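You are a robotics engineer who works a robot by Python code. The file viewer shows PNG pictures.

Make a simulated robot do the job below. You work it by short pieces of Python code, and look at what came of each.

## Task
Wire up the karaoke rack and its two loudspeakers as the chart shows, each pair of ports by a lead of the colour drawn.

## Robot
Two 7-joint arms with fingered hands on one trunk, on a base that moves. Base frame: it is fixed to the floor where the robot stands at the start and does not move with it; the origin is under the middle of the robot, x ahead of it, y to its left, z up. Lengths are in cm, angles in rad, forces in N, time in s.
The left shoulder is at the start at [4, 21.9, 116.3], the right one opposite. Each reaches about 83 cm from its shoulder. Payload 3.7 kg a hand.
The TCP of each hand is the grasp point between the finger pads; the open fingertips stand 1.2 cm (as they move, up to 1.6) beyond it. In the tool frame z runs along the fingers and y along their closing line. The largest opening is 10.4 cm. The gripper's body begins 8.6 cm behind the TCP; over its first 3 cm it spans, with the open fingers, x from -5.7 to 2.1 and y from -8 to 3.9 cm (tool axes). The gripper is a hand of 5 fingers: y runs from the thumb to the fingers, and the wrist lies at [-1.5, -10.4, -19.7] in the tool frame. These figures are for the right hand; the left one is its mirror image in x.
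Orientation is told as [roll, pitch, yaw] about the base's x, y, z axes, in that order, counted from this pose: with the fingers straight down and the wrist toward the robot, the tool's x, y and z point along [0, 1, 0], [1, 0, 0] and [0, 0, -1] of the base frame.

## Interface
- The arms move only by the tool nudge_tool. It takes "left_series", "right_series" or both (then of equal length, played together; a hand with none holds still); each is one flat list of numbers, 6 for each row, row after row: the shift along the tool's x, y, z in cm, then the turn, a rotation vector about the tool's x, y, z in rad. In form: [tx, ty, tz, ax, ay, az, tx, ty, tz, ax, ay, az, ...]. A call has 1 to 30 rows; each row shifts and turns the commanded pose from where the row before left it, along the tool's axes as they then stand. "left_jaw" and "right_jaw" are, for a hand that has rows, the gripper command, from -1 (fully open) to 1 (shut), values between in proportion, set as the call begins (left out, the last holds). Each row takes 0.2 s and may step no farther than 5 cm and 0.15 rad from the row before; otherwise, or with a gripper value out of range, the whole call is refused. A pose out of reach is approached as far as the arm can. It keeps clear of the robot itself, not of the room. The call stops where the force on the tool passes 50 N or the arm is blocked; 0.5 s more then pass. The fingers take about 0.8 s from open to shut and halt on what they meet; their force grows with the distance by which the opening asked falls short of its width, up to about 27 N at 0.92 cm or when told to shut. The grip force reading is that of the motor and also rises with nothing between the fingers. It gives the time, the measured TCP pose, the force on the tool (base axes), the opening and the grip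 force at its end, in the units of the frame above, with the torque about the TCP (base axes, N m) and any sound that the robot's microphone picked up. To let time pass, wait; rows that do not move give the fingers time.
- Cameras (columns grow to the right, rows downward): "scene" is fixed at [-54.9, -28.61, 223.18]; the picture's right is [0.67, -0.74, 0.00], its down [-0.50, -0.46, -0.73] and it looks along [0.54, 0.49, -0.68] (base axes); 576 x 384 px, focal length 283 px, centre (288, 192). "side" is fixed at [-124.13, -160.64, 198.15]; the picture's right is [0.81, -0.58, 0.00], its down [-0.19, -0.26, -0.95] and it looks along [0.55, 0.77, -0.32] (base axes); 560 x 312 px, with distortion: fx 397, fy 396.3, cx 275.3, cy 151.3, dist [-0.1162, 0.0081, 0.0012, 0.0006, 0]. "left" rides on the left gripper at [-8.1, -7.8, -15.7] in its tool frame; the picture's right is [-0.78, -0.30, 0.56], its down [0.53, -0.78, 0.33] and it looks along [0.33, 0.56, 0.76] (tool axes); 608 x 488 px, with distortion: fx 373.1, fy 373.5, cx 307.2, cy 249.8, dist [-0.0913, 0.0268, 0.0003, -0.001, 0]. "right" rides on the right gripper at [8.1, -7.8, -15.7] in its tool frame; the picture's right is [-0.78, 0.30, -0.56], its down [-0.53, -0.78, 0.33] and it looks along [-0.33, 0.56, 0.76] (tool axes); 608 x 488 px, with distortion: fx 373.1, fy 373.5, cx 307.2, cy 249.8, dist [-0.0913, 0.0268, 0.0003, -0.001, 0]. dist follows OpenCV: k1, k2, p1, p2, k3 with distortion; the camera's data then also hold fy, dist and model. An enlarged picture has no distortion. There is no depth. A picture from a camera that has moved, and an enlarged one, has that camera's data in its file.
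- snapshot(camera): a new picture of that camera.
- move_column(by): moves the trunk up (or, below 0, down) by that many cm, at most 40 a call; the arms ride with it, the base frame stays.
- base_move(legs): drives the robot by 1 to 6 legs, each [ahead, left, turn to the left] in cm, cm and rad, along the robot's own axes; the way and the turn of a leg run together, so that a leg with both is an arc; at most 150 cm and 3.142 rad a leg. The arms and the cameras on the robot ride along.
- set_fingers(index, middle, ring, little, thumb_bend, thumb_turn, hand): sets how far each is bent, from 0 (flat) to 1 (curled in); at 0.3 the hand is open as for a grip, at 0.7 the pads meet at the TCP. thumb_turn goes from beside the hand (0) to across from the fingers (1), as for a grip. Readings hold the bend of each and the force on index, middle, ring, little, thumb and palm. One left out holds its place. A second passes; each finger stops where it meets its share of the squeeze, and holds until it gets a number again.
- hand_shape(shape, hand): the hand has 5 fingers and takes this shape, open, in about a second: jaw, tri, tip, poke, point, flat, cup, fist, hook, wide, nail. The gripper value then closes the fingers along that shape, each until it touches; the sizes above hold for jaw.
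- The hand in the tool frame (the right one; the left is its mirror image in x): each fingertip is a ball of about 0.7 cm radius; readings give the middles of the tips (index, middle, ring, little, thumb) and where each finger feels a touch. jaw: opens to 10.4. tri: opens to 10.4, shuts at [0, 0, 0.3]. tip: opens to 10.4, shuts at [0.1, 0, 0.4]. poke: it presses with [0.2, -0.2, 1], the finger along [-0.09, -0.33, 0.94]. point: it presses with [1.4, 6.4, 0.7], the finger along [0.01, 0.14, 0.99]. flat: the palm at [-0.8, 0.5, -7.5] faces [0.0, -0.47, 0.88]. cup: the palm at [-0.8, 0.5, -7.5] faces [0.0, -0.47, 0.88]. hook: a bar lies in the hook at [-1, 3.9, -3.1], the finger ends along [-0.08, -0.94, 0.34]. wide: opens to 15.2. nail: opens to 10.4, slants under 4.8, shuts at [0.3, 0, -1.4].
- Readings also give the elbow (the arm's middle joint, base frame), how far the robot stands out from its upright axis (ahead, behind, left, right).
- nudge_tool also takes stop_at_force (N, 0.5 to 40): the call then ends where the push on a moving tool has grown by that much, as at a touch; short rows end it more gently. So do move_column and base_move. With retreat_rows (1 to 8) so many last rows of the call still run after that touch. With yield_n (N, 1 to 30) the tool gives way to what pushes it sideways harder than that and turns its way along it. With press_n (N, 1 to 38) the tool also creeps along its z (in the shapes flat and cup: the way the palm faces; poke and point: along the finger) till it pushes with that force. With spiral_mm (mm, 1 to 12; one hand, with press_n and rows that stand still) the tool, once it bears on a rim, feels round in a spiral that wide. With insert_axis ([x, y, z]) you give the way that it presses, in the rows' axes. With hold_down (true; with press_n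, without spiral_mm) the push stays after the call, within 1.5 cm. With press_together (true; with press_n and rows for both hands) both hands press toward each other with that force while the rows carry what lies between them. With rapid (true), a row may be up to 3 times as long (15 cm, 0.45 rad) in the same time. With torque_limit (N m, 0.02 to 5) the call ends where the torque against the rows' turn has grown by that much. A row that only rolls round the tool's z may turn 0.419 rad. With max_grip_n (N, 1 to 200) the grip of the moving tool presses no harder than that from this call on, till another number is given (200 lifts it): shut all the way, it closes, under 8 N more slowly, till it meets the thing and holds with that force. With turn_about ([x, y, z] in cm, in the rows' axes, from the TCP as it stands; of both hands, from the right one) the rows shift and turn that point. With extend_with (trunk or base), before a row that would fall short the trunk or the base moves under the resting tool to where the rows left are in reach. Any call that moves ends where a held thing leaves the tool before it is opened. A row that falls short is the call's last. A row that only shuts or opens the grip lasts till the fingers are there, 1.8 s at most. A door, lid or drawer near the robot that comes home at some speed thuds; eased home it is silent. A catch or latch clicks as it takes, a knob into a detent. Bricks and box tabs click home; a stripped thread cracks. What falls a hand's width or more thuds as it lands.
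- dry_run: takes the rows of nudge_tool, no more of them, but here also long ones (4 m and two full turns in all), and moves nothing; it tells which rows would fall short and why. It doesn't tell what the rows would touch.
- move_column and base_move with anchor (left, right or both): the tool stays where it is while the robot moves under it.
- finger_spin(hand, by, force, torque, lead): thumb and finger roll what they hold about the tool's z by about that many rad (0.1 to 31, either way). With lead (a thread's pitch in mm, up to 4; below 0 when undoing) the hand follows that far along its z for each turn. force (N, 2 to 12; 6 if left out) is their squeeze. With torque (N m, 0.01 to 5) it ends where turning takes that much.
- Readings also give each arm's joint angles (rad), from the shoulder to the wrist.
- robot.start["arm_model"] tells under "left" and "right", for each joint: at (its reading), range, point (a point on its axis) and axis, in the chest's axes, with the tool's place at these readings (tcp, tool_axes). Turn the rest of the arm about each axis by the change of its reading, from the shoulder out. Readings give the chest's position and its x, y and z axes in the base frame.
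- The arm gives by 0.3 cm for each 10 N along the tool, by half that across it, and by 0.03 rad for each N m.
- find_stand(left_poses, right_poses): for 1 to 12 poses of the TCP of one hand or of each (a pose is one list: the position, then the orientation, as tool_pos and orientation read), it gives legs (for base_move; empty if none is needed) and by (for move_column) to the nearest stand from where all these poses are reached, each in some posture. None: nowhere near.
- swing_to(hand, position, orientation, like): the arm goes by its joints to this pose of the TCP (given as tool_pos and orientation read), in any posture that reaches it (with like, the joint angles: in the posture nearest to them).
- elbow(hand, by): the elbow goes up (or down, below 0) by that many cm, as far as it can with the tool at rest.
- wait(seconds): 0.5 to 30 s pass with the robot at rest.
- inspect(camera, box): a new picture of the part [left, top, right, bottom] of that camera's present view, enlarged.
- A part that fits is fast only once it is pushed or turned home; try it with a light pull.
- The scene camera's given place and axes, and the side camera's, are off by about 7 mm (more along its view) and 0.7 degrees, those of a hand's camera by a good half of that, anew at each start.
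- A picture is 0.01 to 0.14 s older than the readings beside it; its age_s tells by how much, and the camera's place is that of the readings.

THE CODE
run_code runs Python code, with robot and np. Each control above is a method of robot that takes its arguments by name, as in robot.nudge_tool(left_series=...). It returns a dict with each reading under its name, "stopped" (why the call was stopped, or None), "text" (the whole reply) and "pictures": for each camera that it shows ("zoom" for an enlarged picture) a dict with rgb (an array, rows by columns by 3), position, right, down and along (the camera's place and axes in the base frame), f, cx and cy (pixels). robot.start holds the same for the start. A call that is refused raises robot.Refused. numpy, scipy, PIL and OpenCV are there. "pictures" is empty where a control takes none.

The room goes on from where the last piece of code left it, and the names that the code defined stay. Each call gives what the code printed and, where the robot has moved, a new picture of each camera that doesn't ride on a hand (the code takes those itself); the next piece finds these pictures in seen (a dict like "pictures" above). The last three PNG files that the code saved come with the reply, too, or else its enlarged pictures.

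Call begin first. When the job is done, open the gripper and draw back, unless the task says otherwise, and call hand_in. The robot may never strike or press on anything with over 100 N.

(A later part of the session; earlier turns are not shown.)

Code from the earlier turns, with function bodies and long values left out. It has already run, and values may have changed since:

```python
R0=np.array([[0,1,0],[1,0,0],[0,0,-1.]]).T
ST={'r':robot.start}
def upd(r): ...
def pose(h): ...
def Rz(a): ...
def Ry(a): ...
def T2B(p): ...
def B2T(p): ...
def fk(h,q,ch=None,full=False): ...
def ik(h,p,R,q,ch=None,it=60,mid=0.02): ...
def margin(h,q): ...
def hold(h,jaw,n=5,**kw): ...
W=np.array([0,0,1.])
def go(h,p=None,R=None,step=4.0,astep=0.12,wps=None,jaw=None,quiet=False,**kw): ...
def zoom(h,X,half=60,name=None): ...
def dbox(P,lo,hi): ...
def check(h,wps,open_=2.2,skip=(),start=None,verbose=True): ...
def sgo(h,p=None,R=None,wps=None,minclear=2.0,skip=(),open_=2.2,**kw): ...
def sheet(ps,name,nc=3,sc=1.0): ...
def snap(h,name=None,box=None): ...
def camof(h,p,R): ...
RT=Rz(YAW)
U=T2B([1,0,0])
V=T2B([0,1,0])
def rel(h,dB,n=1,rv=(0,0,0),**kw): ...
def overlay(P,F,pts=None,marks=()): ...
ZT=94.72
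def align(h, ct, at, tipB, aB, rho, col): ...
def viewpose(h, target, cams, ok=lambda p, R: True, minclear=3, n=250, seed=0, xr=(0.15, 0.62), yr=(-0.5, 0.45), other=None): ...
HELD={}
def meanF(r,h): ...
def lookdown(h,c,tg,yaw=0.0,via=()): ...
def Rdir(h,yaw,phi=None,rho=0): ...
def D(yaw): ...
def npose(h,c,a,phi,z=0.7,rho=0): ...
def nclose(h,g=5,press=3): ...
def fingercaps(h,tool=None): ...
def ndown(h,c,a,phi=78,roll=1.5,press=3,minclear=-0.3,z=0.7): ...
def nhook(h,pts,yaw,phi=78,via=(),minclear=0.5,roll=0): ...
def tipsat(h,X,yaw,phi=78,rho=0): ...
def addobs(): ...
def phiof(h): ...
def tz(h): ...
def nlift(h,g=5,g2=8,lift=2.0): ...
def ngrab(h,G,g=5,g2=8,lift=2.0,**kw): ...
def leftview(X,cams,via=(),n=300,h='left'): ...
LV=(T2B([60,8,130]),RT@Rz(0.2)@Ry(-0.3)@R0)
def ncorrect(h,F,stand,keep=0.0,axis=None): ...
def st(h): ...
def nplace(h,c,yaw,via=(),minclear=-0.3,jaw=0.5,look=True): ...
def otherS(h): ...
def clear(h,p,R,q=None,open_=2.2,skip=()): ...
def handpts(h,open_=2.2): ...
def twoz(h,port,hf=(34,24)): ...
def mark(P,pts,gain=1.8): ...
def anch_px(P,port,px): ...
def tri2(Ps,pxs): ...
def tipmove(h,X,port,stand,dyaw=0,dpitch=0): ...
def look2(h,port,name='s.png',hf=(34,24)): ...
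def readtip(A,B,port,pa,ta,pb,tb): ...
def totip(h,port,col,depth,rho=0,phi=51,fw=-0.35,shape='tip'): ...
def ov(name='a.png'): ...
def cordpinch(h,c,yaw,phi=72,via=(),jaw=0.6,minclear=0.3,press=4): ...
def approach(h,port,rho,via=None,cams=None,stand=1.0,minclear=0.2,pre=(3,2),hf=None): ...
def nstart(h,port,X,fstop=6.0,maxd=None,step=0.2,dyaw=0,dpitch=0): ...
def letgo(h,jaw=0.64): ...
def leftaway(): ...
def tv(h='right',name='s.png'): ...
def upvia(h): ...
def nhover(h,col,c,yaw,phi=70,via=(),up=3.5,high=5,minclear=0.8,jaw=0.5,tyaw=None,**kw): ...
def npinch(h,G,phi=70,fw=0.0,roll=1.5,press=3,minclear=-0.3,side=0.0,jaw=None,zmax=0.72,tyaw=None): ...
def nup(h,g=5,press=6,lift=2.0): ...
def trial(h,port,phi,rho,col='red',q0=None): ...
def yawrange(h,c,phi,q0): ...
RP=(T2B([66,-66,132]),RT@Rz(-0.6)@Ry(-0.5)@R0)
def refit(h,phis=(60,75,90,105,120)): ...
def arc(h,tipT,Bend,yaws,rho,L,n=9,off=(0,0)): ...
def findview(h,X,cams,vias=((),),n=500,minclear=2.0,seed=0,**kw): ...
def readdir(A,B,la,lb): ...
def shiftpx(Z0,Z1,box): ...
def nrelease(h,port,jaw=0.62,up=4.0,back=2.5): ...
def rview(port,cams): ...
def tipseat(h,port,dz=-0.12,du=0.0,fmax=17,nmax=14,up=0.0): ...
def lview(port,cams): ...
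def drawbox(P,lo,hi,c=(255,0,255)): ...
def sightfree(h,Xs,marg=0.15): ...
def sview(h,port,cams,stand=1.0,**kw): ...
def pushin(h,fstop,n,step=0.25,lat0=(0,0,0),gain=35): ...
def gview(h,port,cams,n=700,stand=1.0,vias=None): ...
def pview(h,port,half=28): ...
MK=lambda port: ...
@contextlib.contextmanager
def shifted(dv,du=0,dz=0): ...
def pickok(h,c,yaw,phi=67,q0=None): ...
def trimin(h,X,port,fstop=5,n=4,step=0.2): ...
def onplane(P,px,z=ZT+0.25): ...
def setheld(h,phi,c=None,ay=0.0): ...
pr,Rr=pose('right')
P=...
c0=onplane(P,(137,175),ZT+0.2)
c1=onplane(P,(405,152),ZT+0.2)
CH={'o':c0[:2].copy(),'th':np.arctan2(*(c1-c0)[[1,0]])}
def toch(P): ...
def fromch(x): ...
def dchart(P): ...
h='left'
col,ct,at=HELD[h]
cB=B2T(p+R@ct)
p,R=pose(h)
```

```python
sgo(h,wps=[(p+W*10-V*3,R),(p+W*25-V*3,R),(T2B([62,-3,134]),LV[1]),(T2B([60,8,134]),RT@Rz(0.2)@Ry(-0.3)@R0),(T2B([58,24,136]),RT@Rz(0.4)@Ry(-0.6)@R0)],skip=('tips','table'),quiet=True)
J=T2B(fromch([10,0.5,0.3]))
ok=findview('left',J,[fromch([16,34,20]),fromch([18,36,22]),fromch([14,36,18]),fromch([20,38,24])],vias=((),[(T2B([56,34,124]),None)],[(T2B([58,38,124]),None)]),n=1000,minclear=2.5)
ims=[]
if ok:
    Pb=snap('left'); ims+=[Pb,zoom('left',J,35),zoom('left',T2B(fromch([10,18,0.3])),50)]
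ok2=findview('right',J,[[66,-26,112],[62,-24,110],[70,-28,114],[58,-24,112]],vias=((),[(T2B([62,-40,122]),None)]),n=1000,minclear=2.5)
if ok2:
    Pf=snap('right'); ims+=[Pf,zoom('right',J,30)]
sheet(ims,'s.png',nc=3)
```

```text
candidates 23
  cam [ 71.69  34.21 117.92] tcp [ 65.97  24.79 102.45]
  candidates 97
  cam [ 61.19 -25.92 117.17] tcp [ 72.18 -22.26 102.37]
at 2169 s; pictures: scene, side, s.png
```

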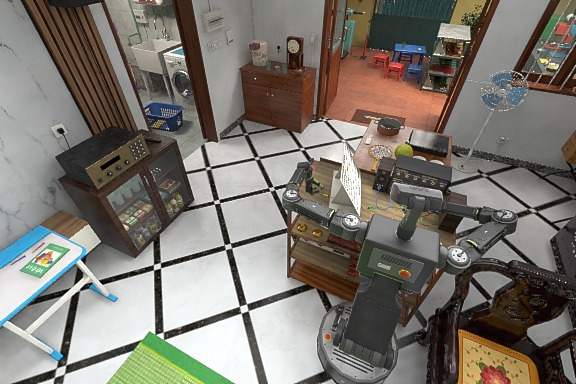

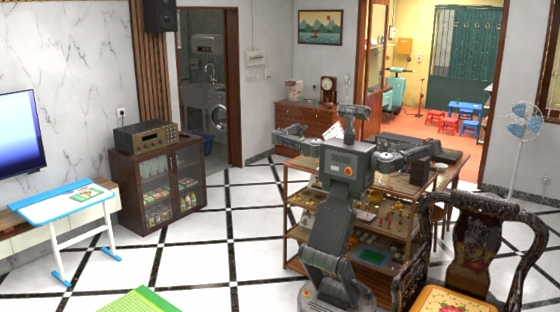

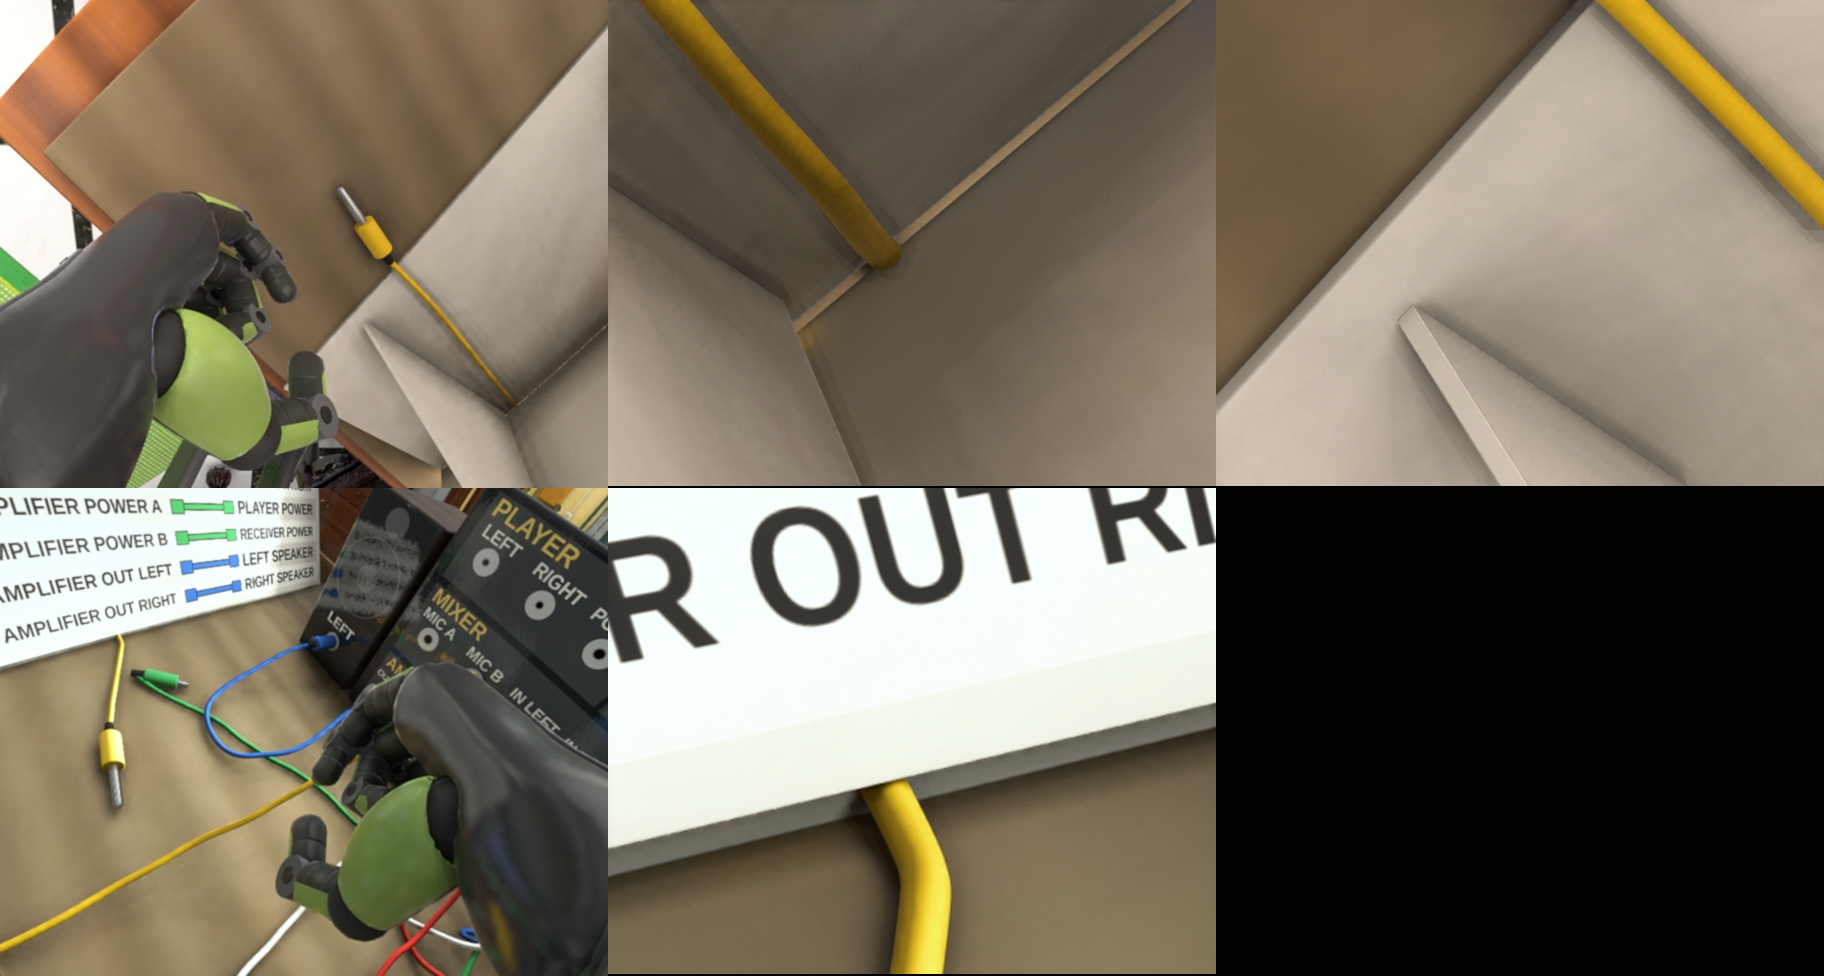

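```python
sgo('right',wps=[(T2B([64,-32,116]),None),(T2B([62,-42,124]),None),RP],quiet=True)
pl,Rl=pose('left')
Xg=T2B(fromch([8.5,5.5,8]))
ok=findview('left',Xg,[fromch([-16,17,24]),fromch([-18,16,22]),fromch([-15,19,26]),fromch([-20,15,21])],vias=([(T2B([56,30,116]),Rl)],[(T2B([54,30,122]),None)]),n=1200,minclear=2.5)
if ok:
    P=snap('left'); print(toch(B2T(P['position'])))
    sheet([P,zoom('left',T2B(fromch([8.5,1.5,1.5])),40),zoom('left',T2B(fromch([8.5,10,16])),70)],'s.png',nc=3)
```

```text
candidates 0
Traceback (most recent call last):
  File "code316", line 4, in <module>
    ok=findview('left',Xg,[fromch([-16,17,24]),fromch([-18,16,22]),fromch([-15,19,26]),fromch([-20,15,21])],vias=([(T2B([56,30,116]),Rl)],[(T2B([54,30,122]),None)]),n=1200,minclear=2.5)
  File "code215", line 10, in findview
    print('  no view',c['clear'],c['err'],c['margin']); return False
                      ^
UnboundLocalError: cannot access local variable 'c' where it is not associated with a value
at 2174 s; pictures: scene, side
```

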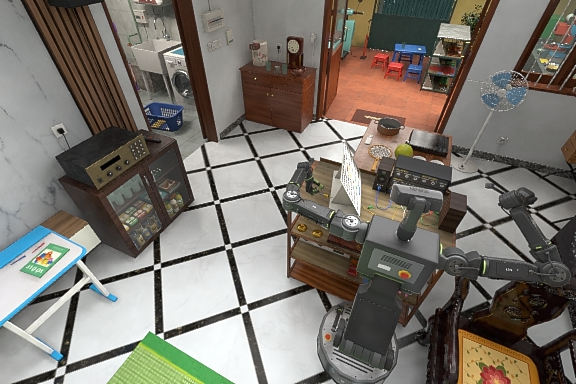

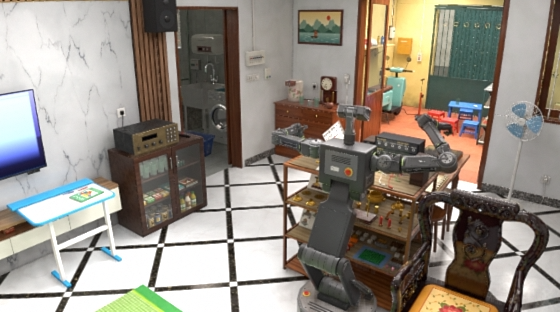

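```python
pl,Rl=pose('left')
sgo('left',wps=[(T2B([58,30,116]),Rl),(T2B([54,30,132]),RT@Rz(0.4)@Ry(-0.6)@R0)],quiet=True)
o=viewpose('left',Xg,[fromch([-16,20,24]),fromch([-18,18,28]),fromch([-14,22,30]),fromch([-20,17,24]),fromch([-12,20,20])],n=1500,minclear=2.5)
print(len(o)); 
for x in o[:20]: print(toch(B2T(camof('left',x[1],x[2])[0]))[0], round(x[0],2), check('left',[(x[1],x[2])],verbose=False)['clear'])
```

```text
26
[-11.72  19.86  33.66] 0.16 (8.7, 'chart', 'hand', 8)
[-12.64  23.29  32.97] 0.38 (9.9, 'chart', 'hand', 5)
[-11.36  21.54  30.32] 0.45 (7.5, 'chart', 'hand', 5)
[-10.37  19.59  33.51] 0.45 (4.9, 'chart', 'hand', 5)
[-9.39 20.92 29.51] 0.47 (6.2, 'chart', 'hand', 5)
[-12.73  26.53  29.18] 0.49 (11.0, 'chart', 'hand', 5)
[-12.84  23.88  32.76] 0.57 (8.2, 'chart', 'hand', 3)
[-11.43  19.91  31.02] 0.59 (5.7, 'chart', 'hand', 2)
[-12.12  26.44  29.59] 0.7 (9.8, 'chart', 'hand', 2)
[-11.46  22.7   33.36] 0.75 (4.7, 'chart', 'tip', 0)
[-10.25  22.9   28.66] 0.76 (4.8, 'chart', 'hand', 4)
[-8.7  20.92 31.47] 0.78 (2.7, 'chart', 'hand', 2)
[-9.45 21.88 20.74] 0.79 (2.8, 'table', 'hand', 32)
[-10.37  19.48  23.37] 0.88 (3.6, 'chart', 'hand', 5)
[-10.64  18.17  21.96] 0.98 (3.6, 'chart', 'hand', 5)
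[-9.86 19.72 16.63] 1.02 (2.7, 'chart', 'hand', 5)
[-11.12  21.28  22.34] 1.06 (6.2, 'chart', 'hand', 4)
[-12.03  23.19  24.92] 1.07 (5.6, 'chart', 'hand', 3)
[-10.63  18.59  19.22] 1.08 (3.5, 'chart', 'hand', 4)
[-9.63 17.08 19.54] 1.11 (2.9, 'table', 'hand', 32)
at 2179 s; pictures: scene, side
```

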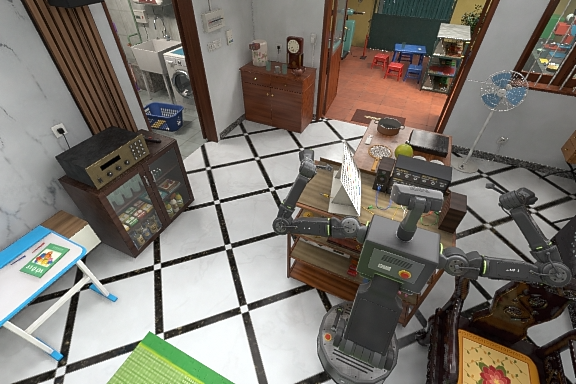

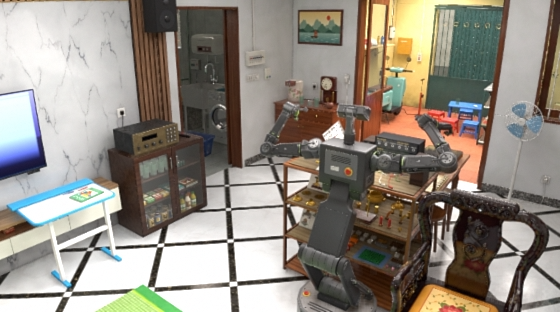

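```python
ims=[]
for k in (7,14):
    x=o[k]; sgo('left',x[1],x[2],quiet=True); upd(robot.wait(seconds=0.5))
    ims+=[snap('left'),zoom('left',T2B(fromch([8.5,1.5,1.5])),35),zoom('left',T2B(fromch([8.5,10,16])),70)]
sheet(ims,'s.png',nc=3)
```

```text
at 2183 s; pictures: scene, side, s.png
```

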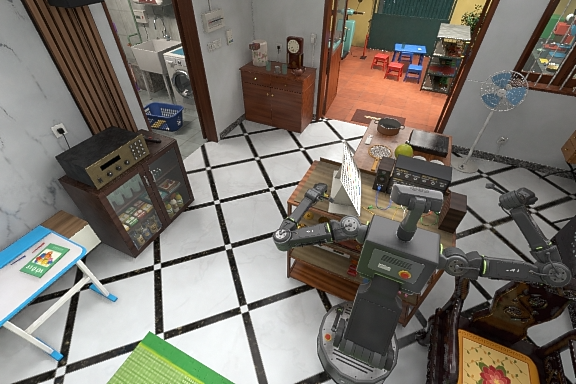

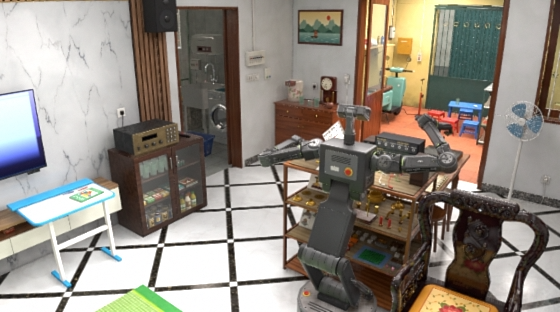

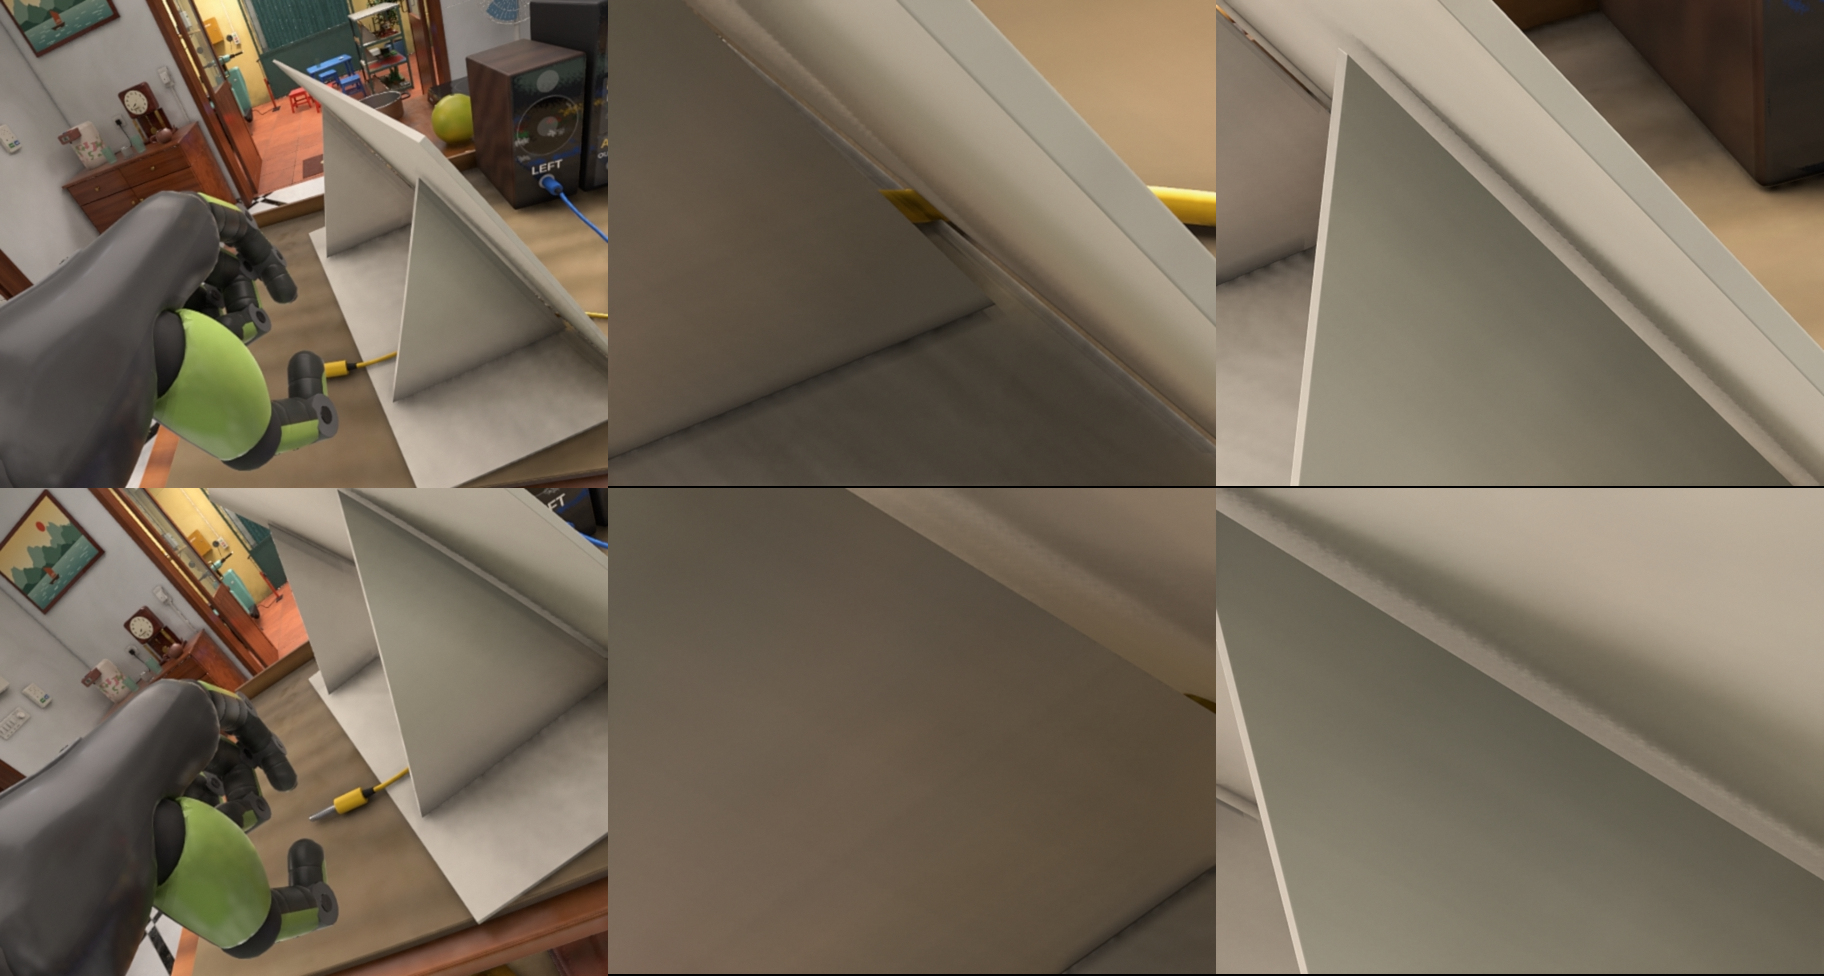

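```python
def dchart(P):
    n=np.array([0,-0.866,0.5]);t=np.array([0,0.5,0.866]);Q=toch(P)
    L=np.stack([Q[:,0],Q@t,Q@n],1); d=dbox(L,[0,0,-0.6],[43,30.5,0.1])
    for x0 in (8.3,34.2):
        d=np.minimum(d,np.maximum(dbox(Q,[x0,0,0],[x0+0.5,15.8,20]),L[:,2]))
    return d
chyaw=np.degrees(CH['th'])
pl,Rl=pose('left')
for x,y in ((22,15),(24,15)):
  for yw,phi in ((-76,55),(-76,50),(-90,55),(-60,55)):
    pg,Rg=npose('left',T2B(fromch([x,y,0])),D(yw),phi,z=1.0)
    w=[(T2B([52,34,118]),Rl),(T2B([66,38,112]),Rg),(pg+W*5+D(90+chyaw)*9,Rg),(pg+W*2,Rg),(pg,Rg)]
    print(x,y,yw,phi,end=' '); check('left',w,open_=0.8,skip=('tips','table'))
for c in ((-1,-5),(-5,-3),(-8,1),(-8,5),(-7,8)):
    t=fromch([c[0],c[1],0]); print(c,t.round(1),[(y,)+pickok('right',t[:2]-B2T(D(y))[:2]*2.2,y,68) for y in (130,110,90,70)])
```

```text
22 15 -76 55 check left clear (2.1, 'chart', 'cam', 50) margin 0.02 err 9.19 q [ 0.66  1.07 -0.62  1.32 -1.57  0.79 -2.82]
22 15 -76 50 check left clear (3.5, 'chart', 'cam', 50) margin 0.02 err 9.19 q [ 0.56  1.   -0.43  1.28 -1.55  0.85 -2.9 ]
22 15 -90 55 check left clear (3.8, 'chart', 'cam', 50) margin 0.02 err 16.31 q [ 0.71  0.9  -0.39  1.08 -1.54  1.12 -2.98]
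22 15 -60 55 check left clear (0.0, 'chart', 'cam', 50) margin 0.02 err 9.19 q [ 1.09  1.25 -1.36  1.52 -1.91  0.48 -2.02]
24 15 -76 55 check left clear (2.1, 'chart', 'cam', 50) margin 0.02 err 9.19 q [ 0.75  1.02 -0.66  1.21 -1.56  0.82 -2.88]
24 15 -76 50 check left clear (3.5, 'chart', 'cam', 50) margin 0.02 err 9.19 q [ 0.66  0.95 -0.48  1.16 -1.54  0.88 -2.95]
24 15 -90 55 check left clear (3.8, 'chart', 'cam', 50) margin 0.02 err 16.31 q [ 0.81  0.85 -0.44  0.93 -1.54  1.13 -2.98]
24 15 -60 55 check left clear (0.0, 'chart', 'cam', 50) margin 0.02 err 9.19 q [ 1.12  1.19 -1.36  1.43 -1.84  0.49 -2.11]
(-1, -5) [63.3 -6.5 94.7] [(130, 0.65, 5.1), (110, 0.39, 6.3), (90, 0.38, 7.0), (70, 0.24, 6.3)]
(-5, -3) [58.9 -5.5 94.7] [(130, 0.57, 3.3), (110, 0.33, 4.6), (90, 0.35, 5.9), (70, 0.15, 6.8)]
(-8, 1) [55.1 -2.3 94.7] [(130, 0.47, 1.9), (110, 0.32, 3.2), (90, 0.19, 4.9), (70, -1, 6.5)]
(-8, 5) [54.1  1.6 94.7] [(130, 0.38, 1.5), (110, 0.26, 2.2), (90, 0.08, 3.3), (70, -1, 5.0)]
(-7, 8) [54.4  4.8 94.7] [(130, 0.28, -0.2), (110, 0.18, 2.1), (90, 0.02, 2.5), (70, -1, 3.8)]
at 2183 s; pictures: none, as the robot has not moved
```

```python
rg=np.random.default_rng(1); pk=(T2B([56,32,134]),RT@Rz(0.4)@Ry(-0.6)@R0)
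c=check('left',[(T2B([52,30,122]),Rl),pk],verbose=True); st0=c['end']; cands=[]
for k in range(500):
    x=rg.uniform(17,27); y=rg.uniform(14,16.3); yw=rg.uniform(-130,20); phi=rg.uniform(45,90); rho=rg.uniform(-35,15)
    R=Rdir('left',yw,np.radians(phi),rho)
    if R[2,2]>-0.72: continue
    pg=T2B(fromch([x,y,1.0]))-R@np.array([-0.3,0,-1.4])
    cl=clear('left',pg,R,None,0.8,('tips','other'))
    cc=clear('left',pg,R,None,0.8,('tips','other','table'))
    if cc[0]<2.2 or cl[0]<0.45: continue
    q,e,a=ik('left',pg,R,st0[2],it=40,mid=0.05)
    if e+20*a>0.2 or margin('left',q)<0.25: continue
    cc=clear('left',pg,R,q,0.8,('tips','other','table'))
    if cc[0]>2.2: cands.append((min(cc[0],4)+3*min(margin('left',q),0.5)-3*R[2,2],x,y,yw,phi,rho,pg,R,q,cc,cl))
cands.sort(key=lambda t:-t[0]); print(len(cands))
for t in cands[:8]:
    pg,R=t[6:8]; w=[(pg+W*14+D(90+chyaw)*14,R),(pg+W*4+D(90+chyaw)*5,R),(pg+W*1.5,R),(pg,R)]
    print(np.round(t[1:6],1),t[9],t[10],'el',B2T(fk('left',t[8],full=True)[2][3]).round(0),'wr',B2T(fk('left',t[8],full=True)[2][5]).round(0),end=' '); check('left',w,open_=0.8,skip=('tips','table'),start=st0)
```

```text
check left clear (7.5, 'chart', 'hand', 5) margin 0.02 err 4.99 q [ 1.66  1.92 -0.76  2.02 -1.76  1.27 -2.68]
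0
at 2183 s; pictures: none, as the robot has not moved
```

```python
print(ST['r']['left_joint angles'],B2T(pose('left')[0]),B2T(ST['r']['left_elbow']))
for w in ([(o[7][1],o[7][2]),(T2B([54,30,132]),pk[1])],[(T2B([54,30,132]),pk[1])],[(o[7][1],o[7][2]),(T2B([54,28,126]),RT@Rz(0.4)@Ry(-0.2)@R0),(T2B([58,24,136]),pk[1])]):
    check('left',w)
```

```text
[2.105, 2.131, -2.028, 2.265, -1.963, 0.7, -2.862] [ 61.11  21.66 104.79] [ 14.62  26.44 113.95]
check left clear (6.2, 'chart', 'hand', 5) margin 0.24 err 0.00 q [ 1.52  2.12 -0.74  2.14 -1.68  1.1  -2.61]
check left clear (7.0, 'chart', 'hand', 5) margin 0.20 err 0.00 q [ 1.44  2.17 -0.71  2.14 -1.65  1.03 -2.6 ]
check left clear (6.2, 'chart', 'hand', 5) margin 0.25 err 0.00 q [ 1.05  2.04 -0.25  2.15 -1.71  1.18 -2.35]
at 2183 s; pictures: none, as the robot has not moved
```

```python
sgo('left',wps=[(o[7][1],o[7][2]),(T2B([54,28,126]),RT@Rz(0.4)@Ry(-0.2)@R0),(T2B([58,24,136]),pk[1])],quiet=True); upd(robot.wait(seconds=0.5))
q0=np.array(ST['r']['left_joint angles']); print(q0,B2T(ST['r']['left_elbow']))
cands=[]; cnt=[0,0,0,0]
for k in range(700):
    x=rg.uniform(17,27); y=rg.uniform(14,16.3); yw=rg.uniform(-130,60); phi=rg.uniform(45,110); rho=rg.uniform(-40,15)
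    R=Rdir('left',yw,np.radians(phi),rho)
    if R[2,2]>-0.65: continue
    cnt[0]+=1
    pg=T2B(fromch([x,y,1.0]))-R@np.array([-0.3,0,-1.4])
    cl=clear('left',pg,R,None,0.8,('tips','other','chart'))
    cc=clear('left',pg,R,None,0.8,('tips','other','table'))
    if cc[0]<1.8 or cl[0]<0.3: continue
    cnt[1]+=1
    q,e,a=ik('left',pg,R,np.array([1.3,1.0,-1.5,1.4,-1.6,0.8,-1.6]),it=40,mid=0.05)
    if e+20*a>0.2 or margin('left',q)<0.2: continue
    cnt[2]+=1
    cc=clear('left',pg,R,q,0.8,('tips','other','table'))
    if cc[0]>1.8: cands.append((min(cc[0],4)+3*min(margin('left',q),0.5)-3*R[2,2],x,y,yw,phi,rho,pg,R,q,cc,cl))
cands.sort(key=lambda t:-t[0]); print(cnt,len(cands))
for t in cands[:8]:
    pg,R=t[6:8]; w=[(T2B([64,38,124]),R),(pg+W*12+D(90+chyaw)*12,R),(pg+W*4+D(90+chyaw)*5,R),(pg+W*1.5,R),(pg,R)]
    print(np.round(t[1:6],1),t[9],t[10],'el',B2T(fk('left',t[8],full=True)[2][3]).round(0),'wr',B2T(fk('left',t[8],full=True)[2][5]).round(0),end=' '); check('left',w,open_=0.8,skip=('tips','table'))
```

```text
[ 2.1   1.62 -0.99  2.15 -1.91  1.65 -2.47] [ 26.72  30.44 123.39]
[686, 14, 0, 0] 0
at 2187 s; pictures: scene, side
```

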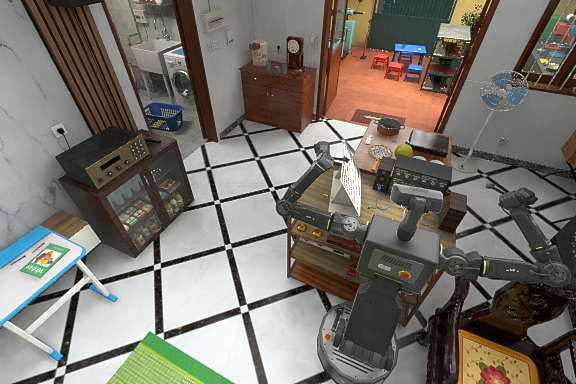

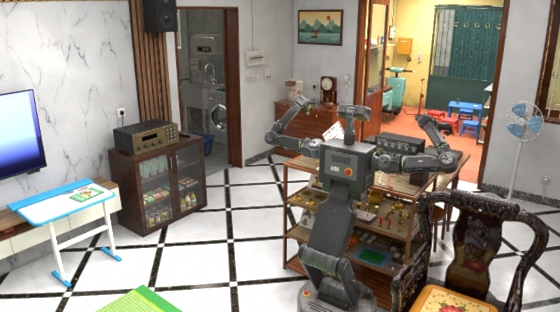

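```python
for x,y,yw,phi in ((22,15.5,-76,55),(20,16,-70,52),(22,16,-70,50)):
    pg,Rg=npose('left',T2B(fromch([x,y,0])),D(yw),phi,z=1.0)
    for v0 in ([64,36,126],[68,40,120]):
        w=[(T2B(v0),Rg),(pg+W*10+D(90+chyaw)*12,Rg),(pg+W*4+D(90+chyaw)*5,Rg),(pg+W*1.5,Rg),(pg,Rg)]
        print(x,y,yw,phi,end=' '); check('left',w,open_=0.8,skip=('tips','table'))
for x in (10,14,18):
  for phi in (60,75):
    R=Rdir('left',chyaw,np.radians(phi),-30); pg=T2B(fromch([x,15.2-0.6,26.4-1.1]))
    q,e,a=ik('left',pg,R,q0,it=80,mid=0.05); print(x,phi,B2T(R[:,1]),B2T(R[:,2]),round(margin('left',q),2),round(e+20*a,2),q,'el',B2T(fk('left',q,full=True)[2][3]).round(0))
```

```text
22 15.5 -76 55 check left clear (2.8, 'chart', 'cam', 50) margin 0.02 err 3.01 q [ 0.64  1.07 -0.58  1.31 -1.57  0.81 -2.84]
22 15.5 -76 55 check left clear (2.8, 'chart', 'cam', 50) margin 0.02 err 7.40 q [ 0.64  1.06 -0.57  1.31 -1.58  0.82 -2.84]
20 16 -70 52 check left clear (1.6, 'chart', 'cam', 50) margin 0.02 err 0.81 q [ 0.6   1.21 -0.71  1.46 -1.54  0.61 -2.64]
20 16 -70 52 check left clear (1.6, 'chart', 'cam', 50) margin 0.02 err 3.72 q [ 0.49  1.16 -0.53  1.46 -1.61  0.68 -2.64]
22 16 -70 50 check left clear (3.5, 'chart', 'cam', 50) margin 0.02 err 1.05 q [ 0.57  1.1  -0.56  1.35 -1.55  0.71 -2.73]
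22 16 -70 50 check left clear (3.5, 'chart', 'cam', 50) margin 0.02 err 3.84 q [ 0.55  1.08 -0.51  1.35 -1.58  0.73 -2.73]
10 60 [-0.2   0.84 -0.5 ] [ 0.59 -0.3  -0.75] 0.2 0.0 [ 2.15  1.25 -1.66  1.95 -1.67  1.81 -0.44] el [ 37.  29. 129.]
10 75 [-0.2   0.84 -0.5 ] [ 0.36 -0.41 -0.84] 0.14 0.0 [ 2.23  1.16 -1.78  1.73 -1.5   1.87 -0.69] el [ 39.  27. 131.]
14 60 [-0.2   0.84 -0.5 ] [ 0.59 -0.3  -0.75] 0.26 0.0 [ 2.13  1.18 -1.7   1.8  -1.71  1.75 -0.51] el [ 39.  28. 129.]
14 75 [-0.2   0.84 -0.5 ] [ 0.36 -0.41 -0.84] 0.2 0.0 [ 2.19  1.07 -1.81  1.56 -1.52  1.81 -0.77] el [ 41.  26. 132.]
18 60 [-0.2   0.84 -0.5 ] [ 0.59 -0.3  -0.75] 0.32 0.0 [ 2.09  1.09 -1.72  1.63 -1.73  1.69 -0.58] el [ 42.  26. 130.]
18 75 [-0.2   0.84 -0.5 ] [ 0.36 -0.41 -0.84] 0.24 0.0 [ 2.15  0.97 -1.82  1.36 -1.54  1.76 -0.87] el [ 44.  24. 132.]
at 2187 s; pictures: none, as the robot has not moved
```

```python
h='left'; upd(robot.hand_shape(shape='tip',hand=h)); hold(h,0.1,n=4,max_grip_n=200); upd(robot.wait(seconds=0.5))
tB=T2B(fromch([0,0.5,0.866]))-T2B(fromch([0,0,0])); xB=D(chyaw); nB=np.cross(xB,tB); print(B2T(tB),B2T(nB))
Rtop=Rdir(h,chyaw,np.radians(62),-30); Etop=T2B(fromch([18,15.25,26.4]))
w=[(Etop+tB*10-xB*6,Rtop),(Etop+tB*4,Rtop)]
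check(h,w,open_=3.2)
sgo(h,wps=w,quiet=True,open_=3.2,minclear=1.0); upd(robot.wait(seconds=0.5))
P=snap(h); mk=[(T2B(fromch([x,15.25,26.4])),(0,255,255)) for x in (14,18,22,26,30,34,43)]+[(T2B(fromch([x,0,0.3])),(255,0,255)) for x in (10,18,26,34,43)]
S=robot.inspect(camera='scene',box=[300,125,410,225])['pictures']['zoom']
sheet([mark(P,mk,1.0),mark(S,mk,1.0)],'s.png',nc=2); print(ST['r']['left_fingertips'])
```

```text
[-0.12  0.49  0.87] [ 0.2  -0.84  0.5 ]
check left clear (3.8, 'chart', 'tip', 0) margin 0.02 err 0.20 q [ 2.22  1.06 -1.76  1.48 -1.66  1.76 -0.74]
[[-0.03, 3.16, 0.39], [0.86, -0.34, -4.69], [2.48, -0.67, -5.49], [3.55, -0.84, -6.08], [0.13, -3.09, 0.16]]
at 2196 s; pictures: scene, side, s.png
```

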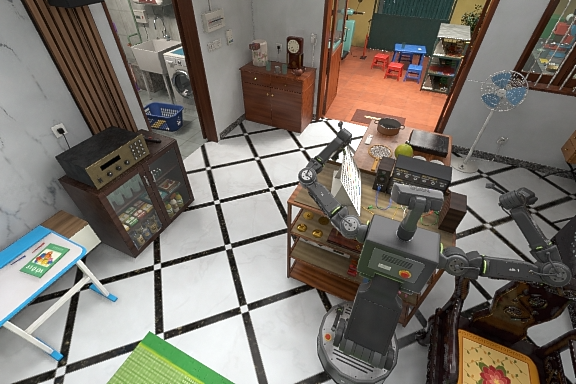

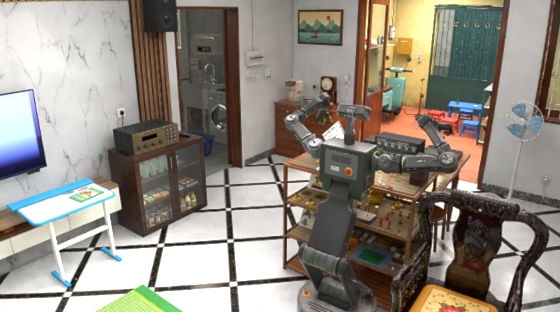

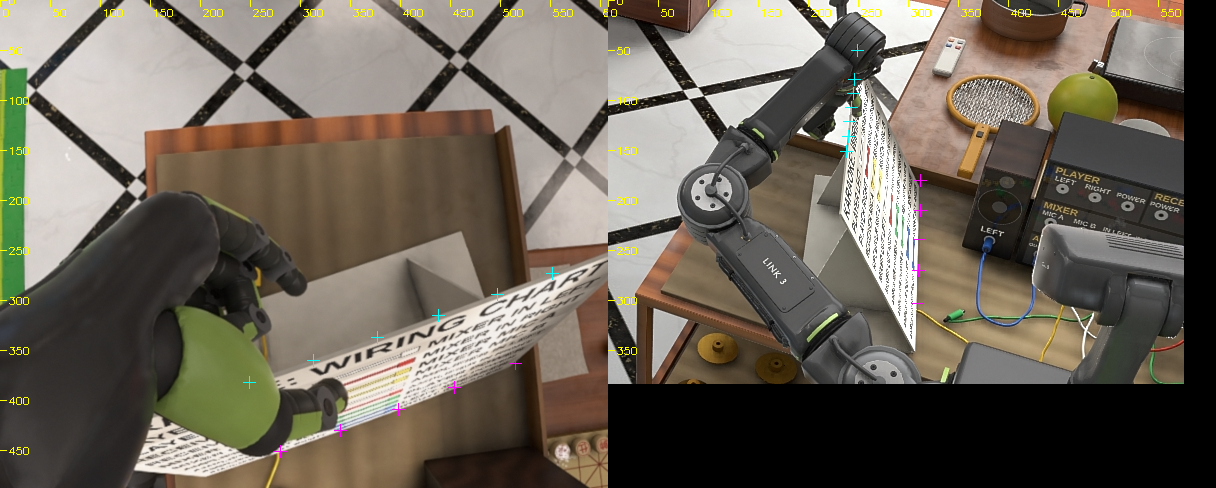

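```python
r=rel(h,-tB*5.4+nB*(-0.15),6,stop_at_force=2.0); print(r['stopped'])
r=hold(h,0.7,n=3); upd(robot.wait(seconds=0.5)); Z1=zoom(h,Etop-tB*1.4,90)
r=hold(h,1,n=5,max_grip_n=14); r=upd(robot.wait(seconds=0.7)); st(h); Z2=zoom(h,Etop-tB*1.4,90); print(B2T(meanF(r,h)))
sheet([Z1,Z2],'s.png',nc=2)
```

```text
None
   12.9 12.1 [-0.29, 0.45, 0.36] [0.03, -0.74, 0.23] F [ 0.2 -0.2 -0.2] gf 14.2 w 0.02 [0.7, 1.0, 1.0, 1.0, 0.7, 1.0]
[ 0.16 -0.22 -0.2 ]
at 2204 s; pictures: scene, side, s.png
```

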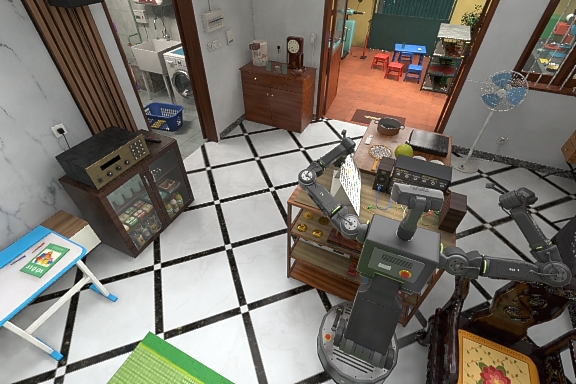

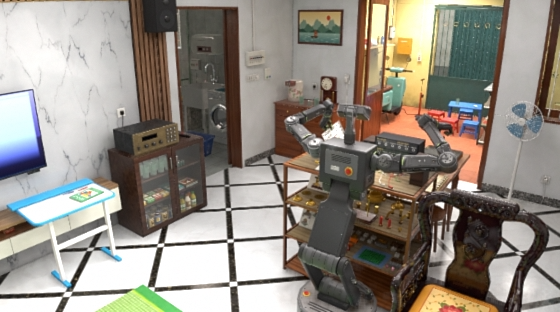

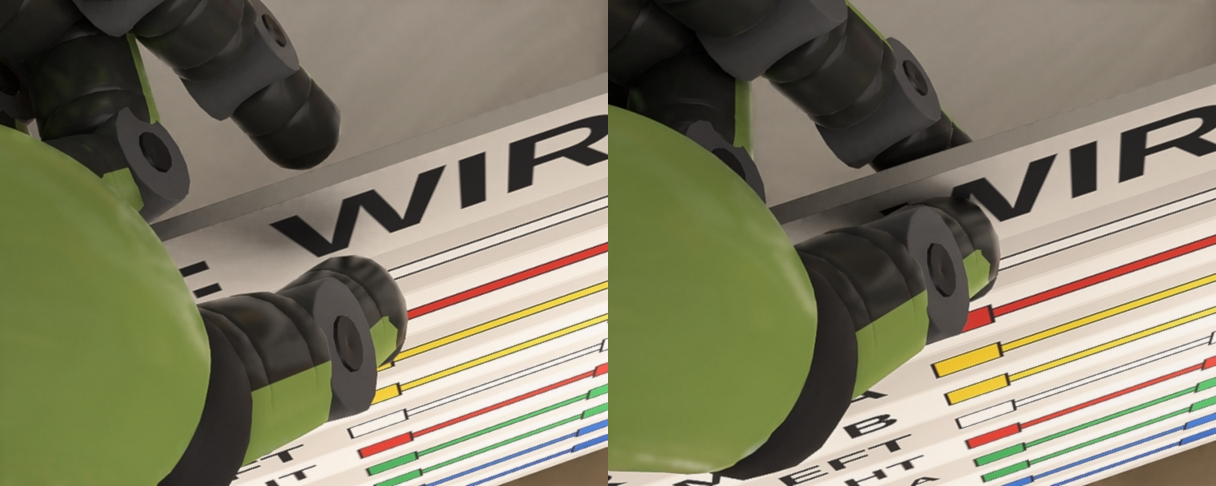

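```python
h='right'
G=nhover(h,'yellow',(68.2,-10.0),-72,phi=-70,via=[(T2B([66,-30,118]),Rdir(h,50,np.radians(70)))],jaw=0.5)
print(ST['r']['right_joint angles']); sheet([overlay(G['Z'],G),snap(h)],'s.png',nc=2); st('left')
```

```text
yellow c [ 67.82 -10.53  95.4 ] yaw -107.9 pitch 0.5 r 0.700 L 2.600 [(0.5, 79)]
[1.7, 0.223, -1.937, 1.892, -2.306, 0.876, -1.281]
   13.1 12.3 [-0.29, 0.45, 0.36] [-0.13, -0.63, 0.19] F [ 0.2 -0.2  0.3] gf 14.2 w 0.03 [0.7, 1.0, 1.0, 1.0, 0.69, 1.0]
at 2209 s; pictures: scene, side, s.png
```

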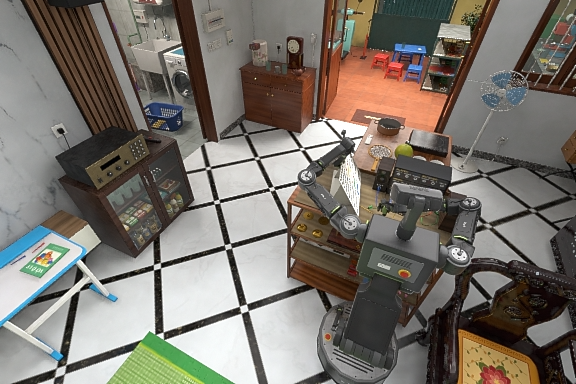

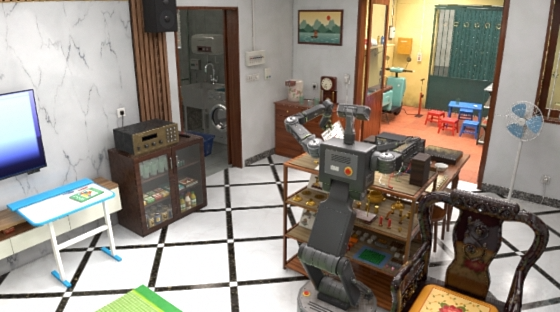

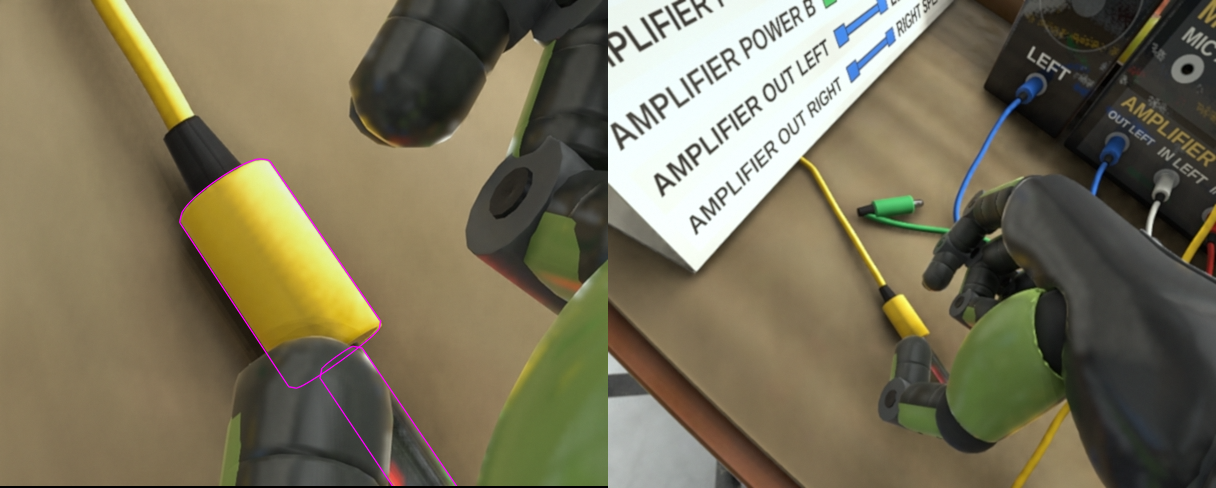

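```python
a,G2=npinch(h,G,phi=-72,fw=0.0,tyaw=-98); r=nclose(h,g=18,press=6); r=rel(h,W*1.0,2); upd(robot.wait(seconds=0.5)); st(h)
Rl=pose('left')[1]
r=hold('left',1,n=5,max_grip_n=18,press_n=7,insert_axis=[float(x) for x in Rl.T@(-W)],hold_down=True); print(r['text'][:400]); r=upd(robot.wait(seconds=0.5)); st('left'); print(B2T(r['left_tool_pos']))
sheet([snap(h),zoom('left',Etop-tB*1.4,90)],'s.png',nc=2); print(HELD[h])
```

```text
tips z-ZT [0.56 0.57] F [-0.   0.4  2.8] [0.0, 0.1, 0.0, 0.0, 2.9, 0.0] [None, None, None, None, [-0.25, -2.19, -0.78]]
  closed  [21.6, 0.1, 0.0, 0.0, 20.7, 0.1] 0.74 [0.32 0.45]
   8.5 8.4 [0.24, 1.05, -1.23] [0.35, -1.44, -1.49] F [-0.5 -0.5 -0.1] gf 7.9 w 0.73 [0.74, 1.0, 1.0, 1.0, 0.5, 1.0]
time_s: 2219.9
left_tool_pos: [68.66, 39.45, 119.59]
left_orientation: [-0.499, 0.529, 2.1]
left_wrist_force: [0.3, 1.0, 8.3]
left_mean force: [0.2, 1.3, 4.78]
left_still pressing with: 7
left_torque: [0.03, 0.01, -0.01]
left_gripper_width: 0.02
left_finger_force: 18.0
left_shape: tip
left_bend: [0.7, 1.0, 1.0, 1.0, 0.7, 1.0]
left_finger forces: [16.8, 0.0, 0.1, 0.0, 19.3, 0.0]
left_fingertips: [[
   16.8 19.1 [-0.17, 0.42, 0.45] [-0.12, -0.82, 0.23] F [0.2 1.8 7.7] gf 17.8 w 0.02 [0.7, 1.0, 1.0, 1.0, 0.7, 1.0]
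[ 77.23  17.5  119.59]
('yellow', array([ 0.24, -0.14, -1.49]), array([-0.95, -0.  , -0.31]))
at 2221 s; pictures: scene, side, s.png
```

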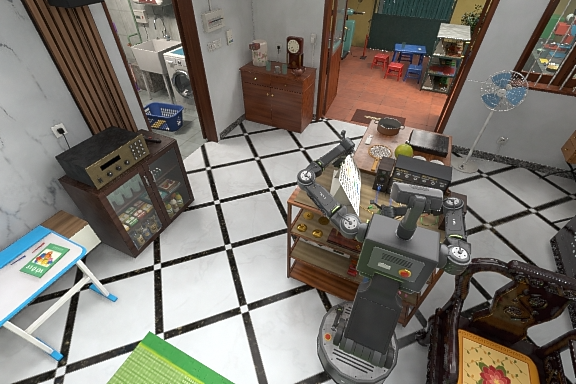

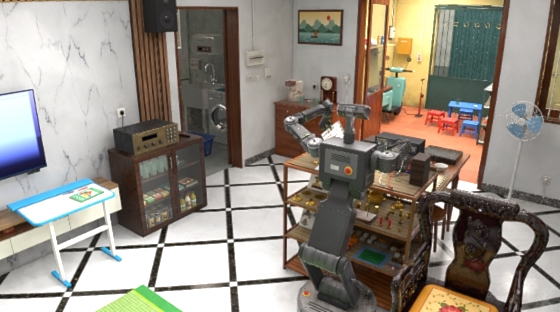

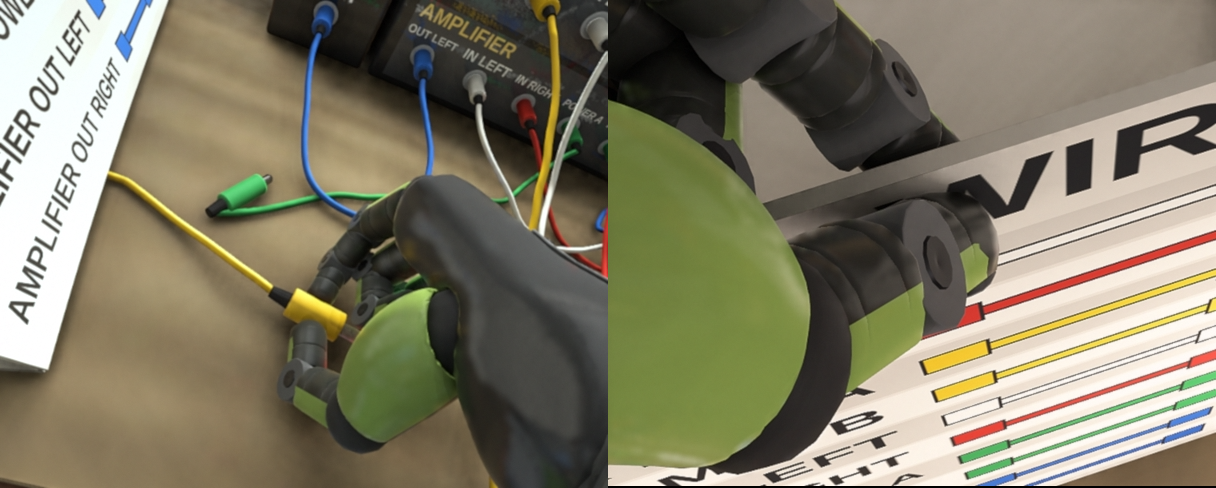

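```python
def revpose(h,B,ty,phi=72,rho=0):
    R=Rdir(h,ty,np.radians(phi),rho); return T2B(B)-D(ty)*2.2-R@HELD[h][1],R
def lead(pts,f=3.0,minclear=0.3,step=0.5):
    for c,ty in pts:
        w=[revpose('right',fromch(c),ty)]
        cc=check('right',w,open_=1.3,skip=('tips',),verbose=False)
        if cc['clear'][0]<minclear or cc['err']>0.4: print('unsafe',c,cc['clear'],cc['margin'],cc['err']); return False
        r=go('right',wps=w,step=step,astep=0.04,quiet=True,stop_at_force=f); s_=r['stopped']; sh=r['short']; r=upd(robot.wait(seconds=0.5))
        print(c,'FR',B2T(meanF(r,'right')).round(1),'FL',B2T(meanF(r,'left')).round(1),'fing',r['right_finger forces'][0],round(cc['margin'],2),cc['clear'][0],s_ or '')
        if s_ or sh: return False
    return True
print(toch(B2T(pose(h)[0])))
lead([((1,-6.3,1.6),84),((-1.5,-4.5,1.6),84),((-3.5,-2.5,1.5),86)])
P=snap(h); S=robot.inspect(camera='scene',box=[300,155,400,235])['pictures']['zoom']; sheet([P,S],'s.png',nc=2)
```

```text
[[ 2.44 -9.73 -0.37]]
(1, -6.3, 1.6) FR [ 1.1  2.1 -0.6] FL [-0.3  1.6  7.5] fing 9.5 0.4 1.1 
right t=2224.4 stop: stopped in row 5 (right hand): the force on the tool changed by as much as was asked; the commanded pose now lies on the row's line, as far along as the tool got uvz [64.16 -8.57 94.79] F(uvz) [ 2.96  3.17 -1.5 ] w 0.71 gf 18.1 q [ 1.6  -0.03 -1.92  1.87 -2.38  1.37 -0.8 ]
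   | stopped in row 5 (right hand): the force on the tool changed by as much as was asked; the commanded pose now lies on the row's line, as far along as the tool got
(-1.5, -4.5, 1.6) FR [ 3.   3.3 -1.5] FL [-1.9 -0.3  7.2] fing 16.6 0.34 1.1 stopped in row 5 (right hand): the force on the tool changed by as much as was asked; the commanded pose now lies on the row's line, as far along as the tool got
at 2225 s; pictures: scene, side, s.png
```

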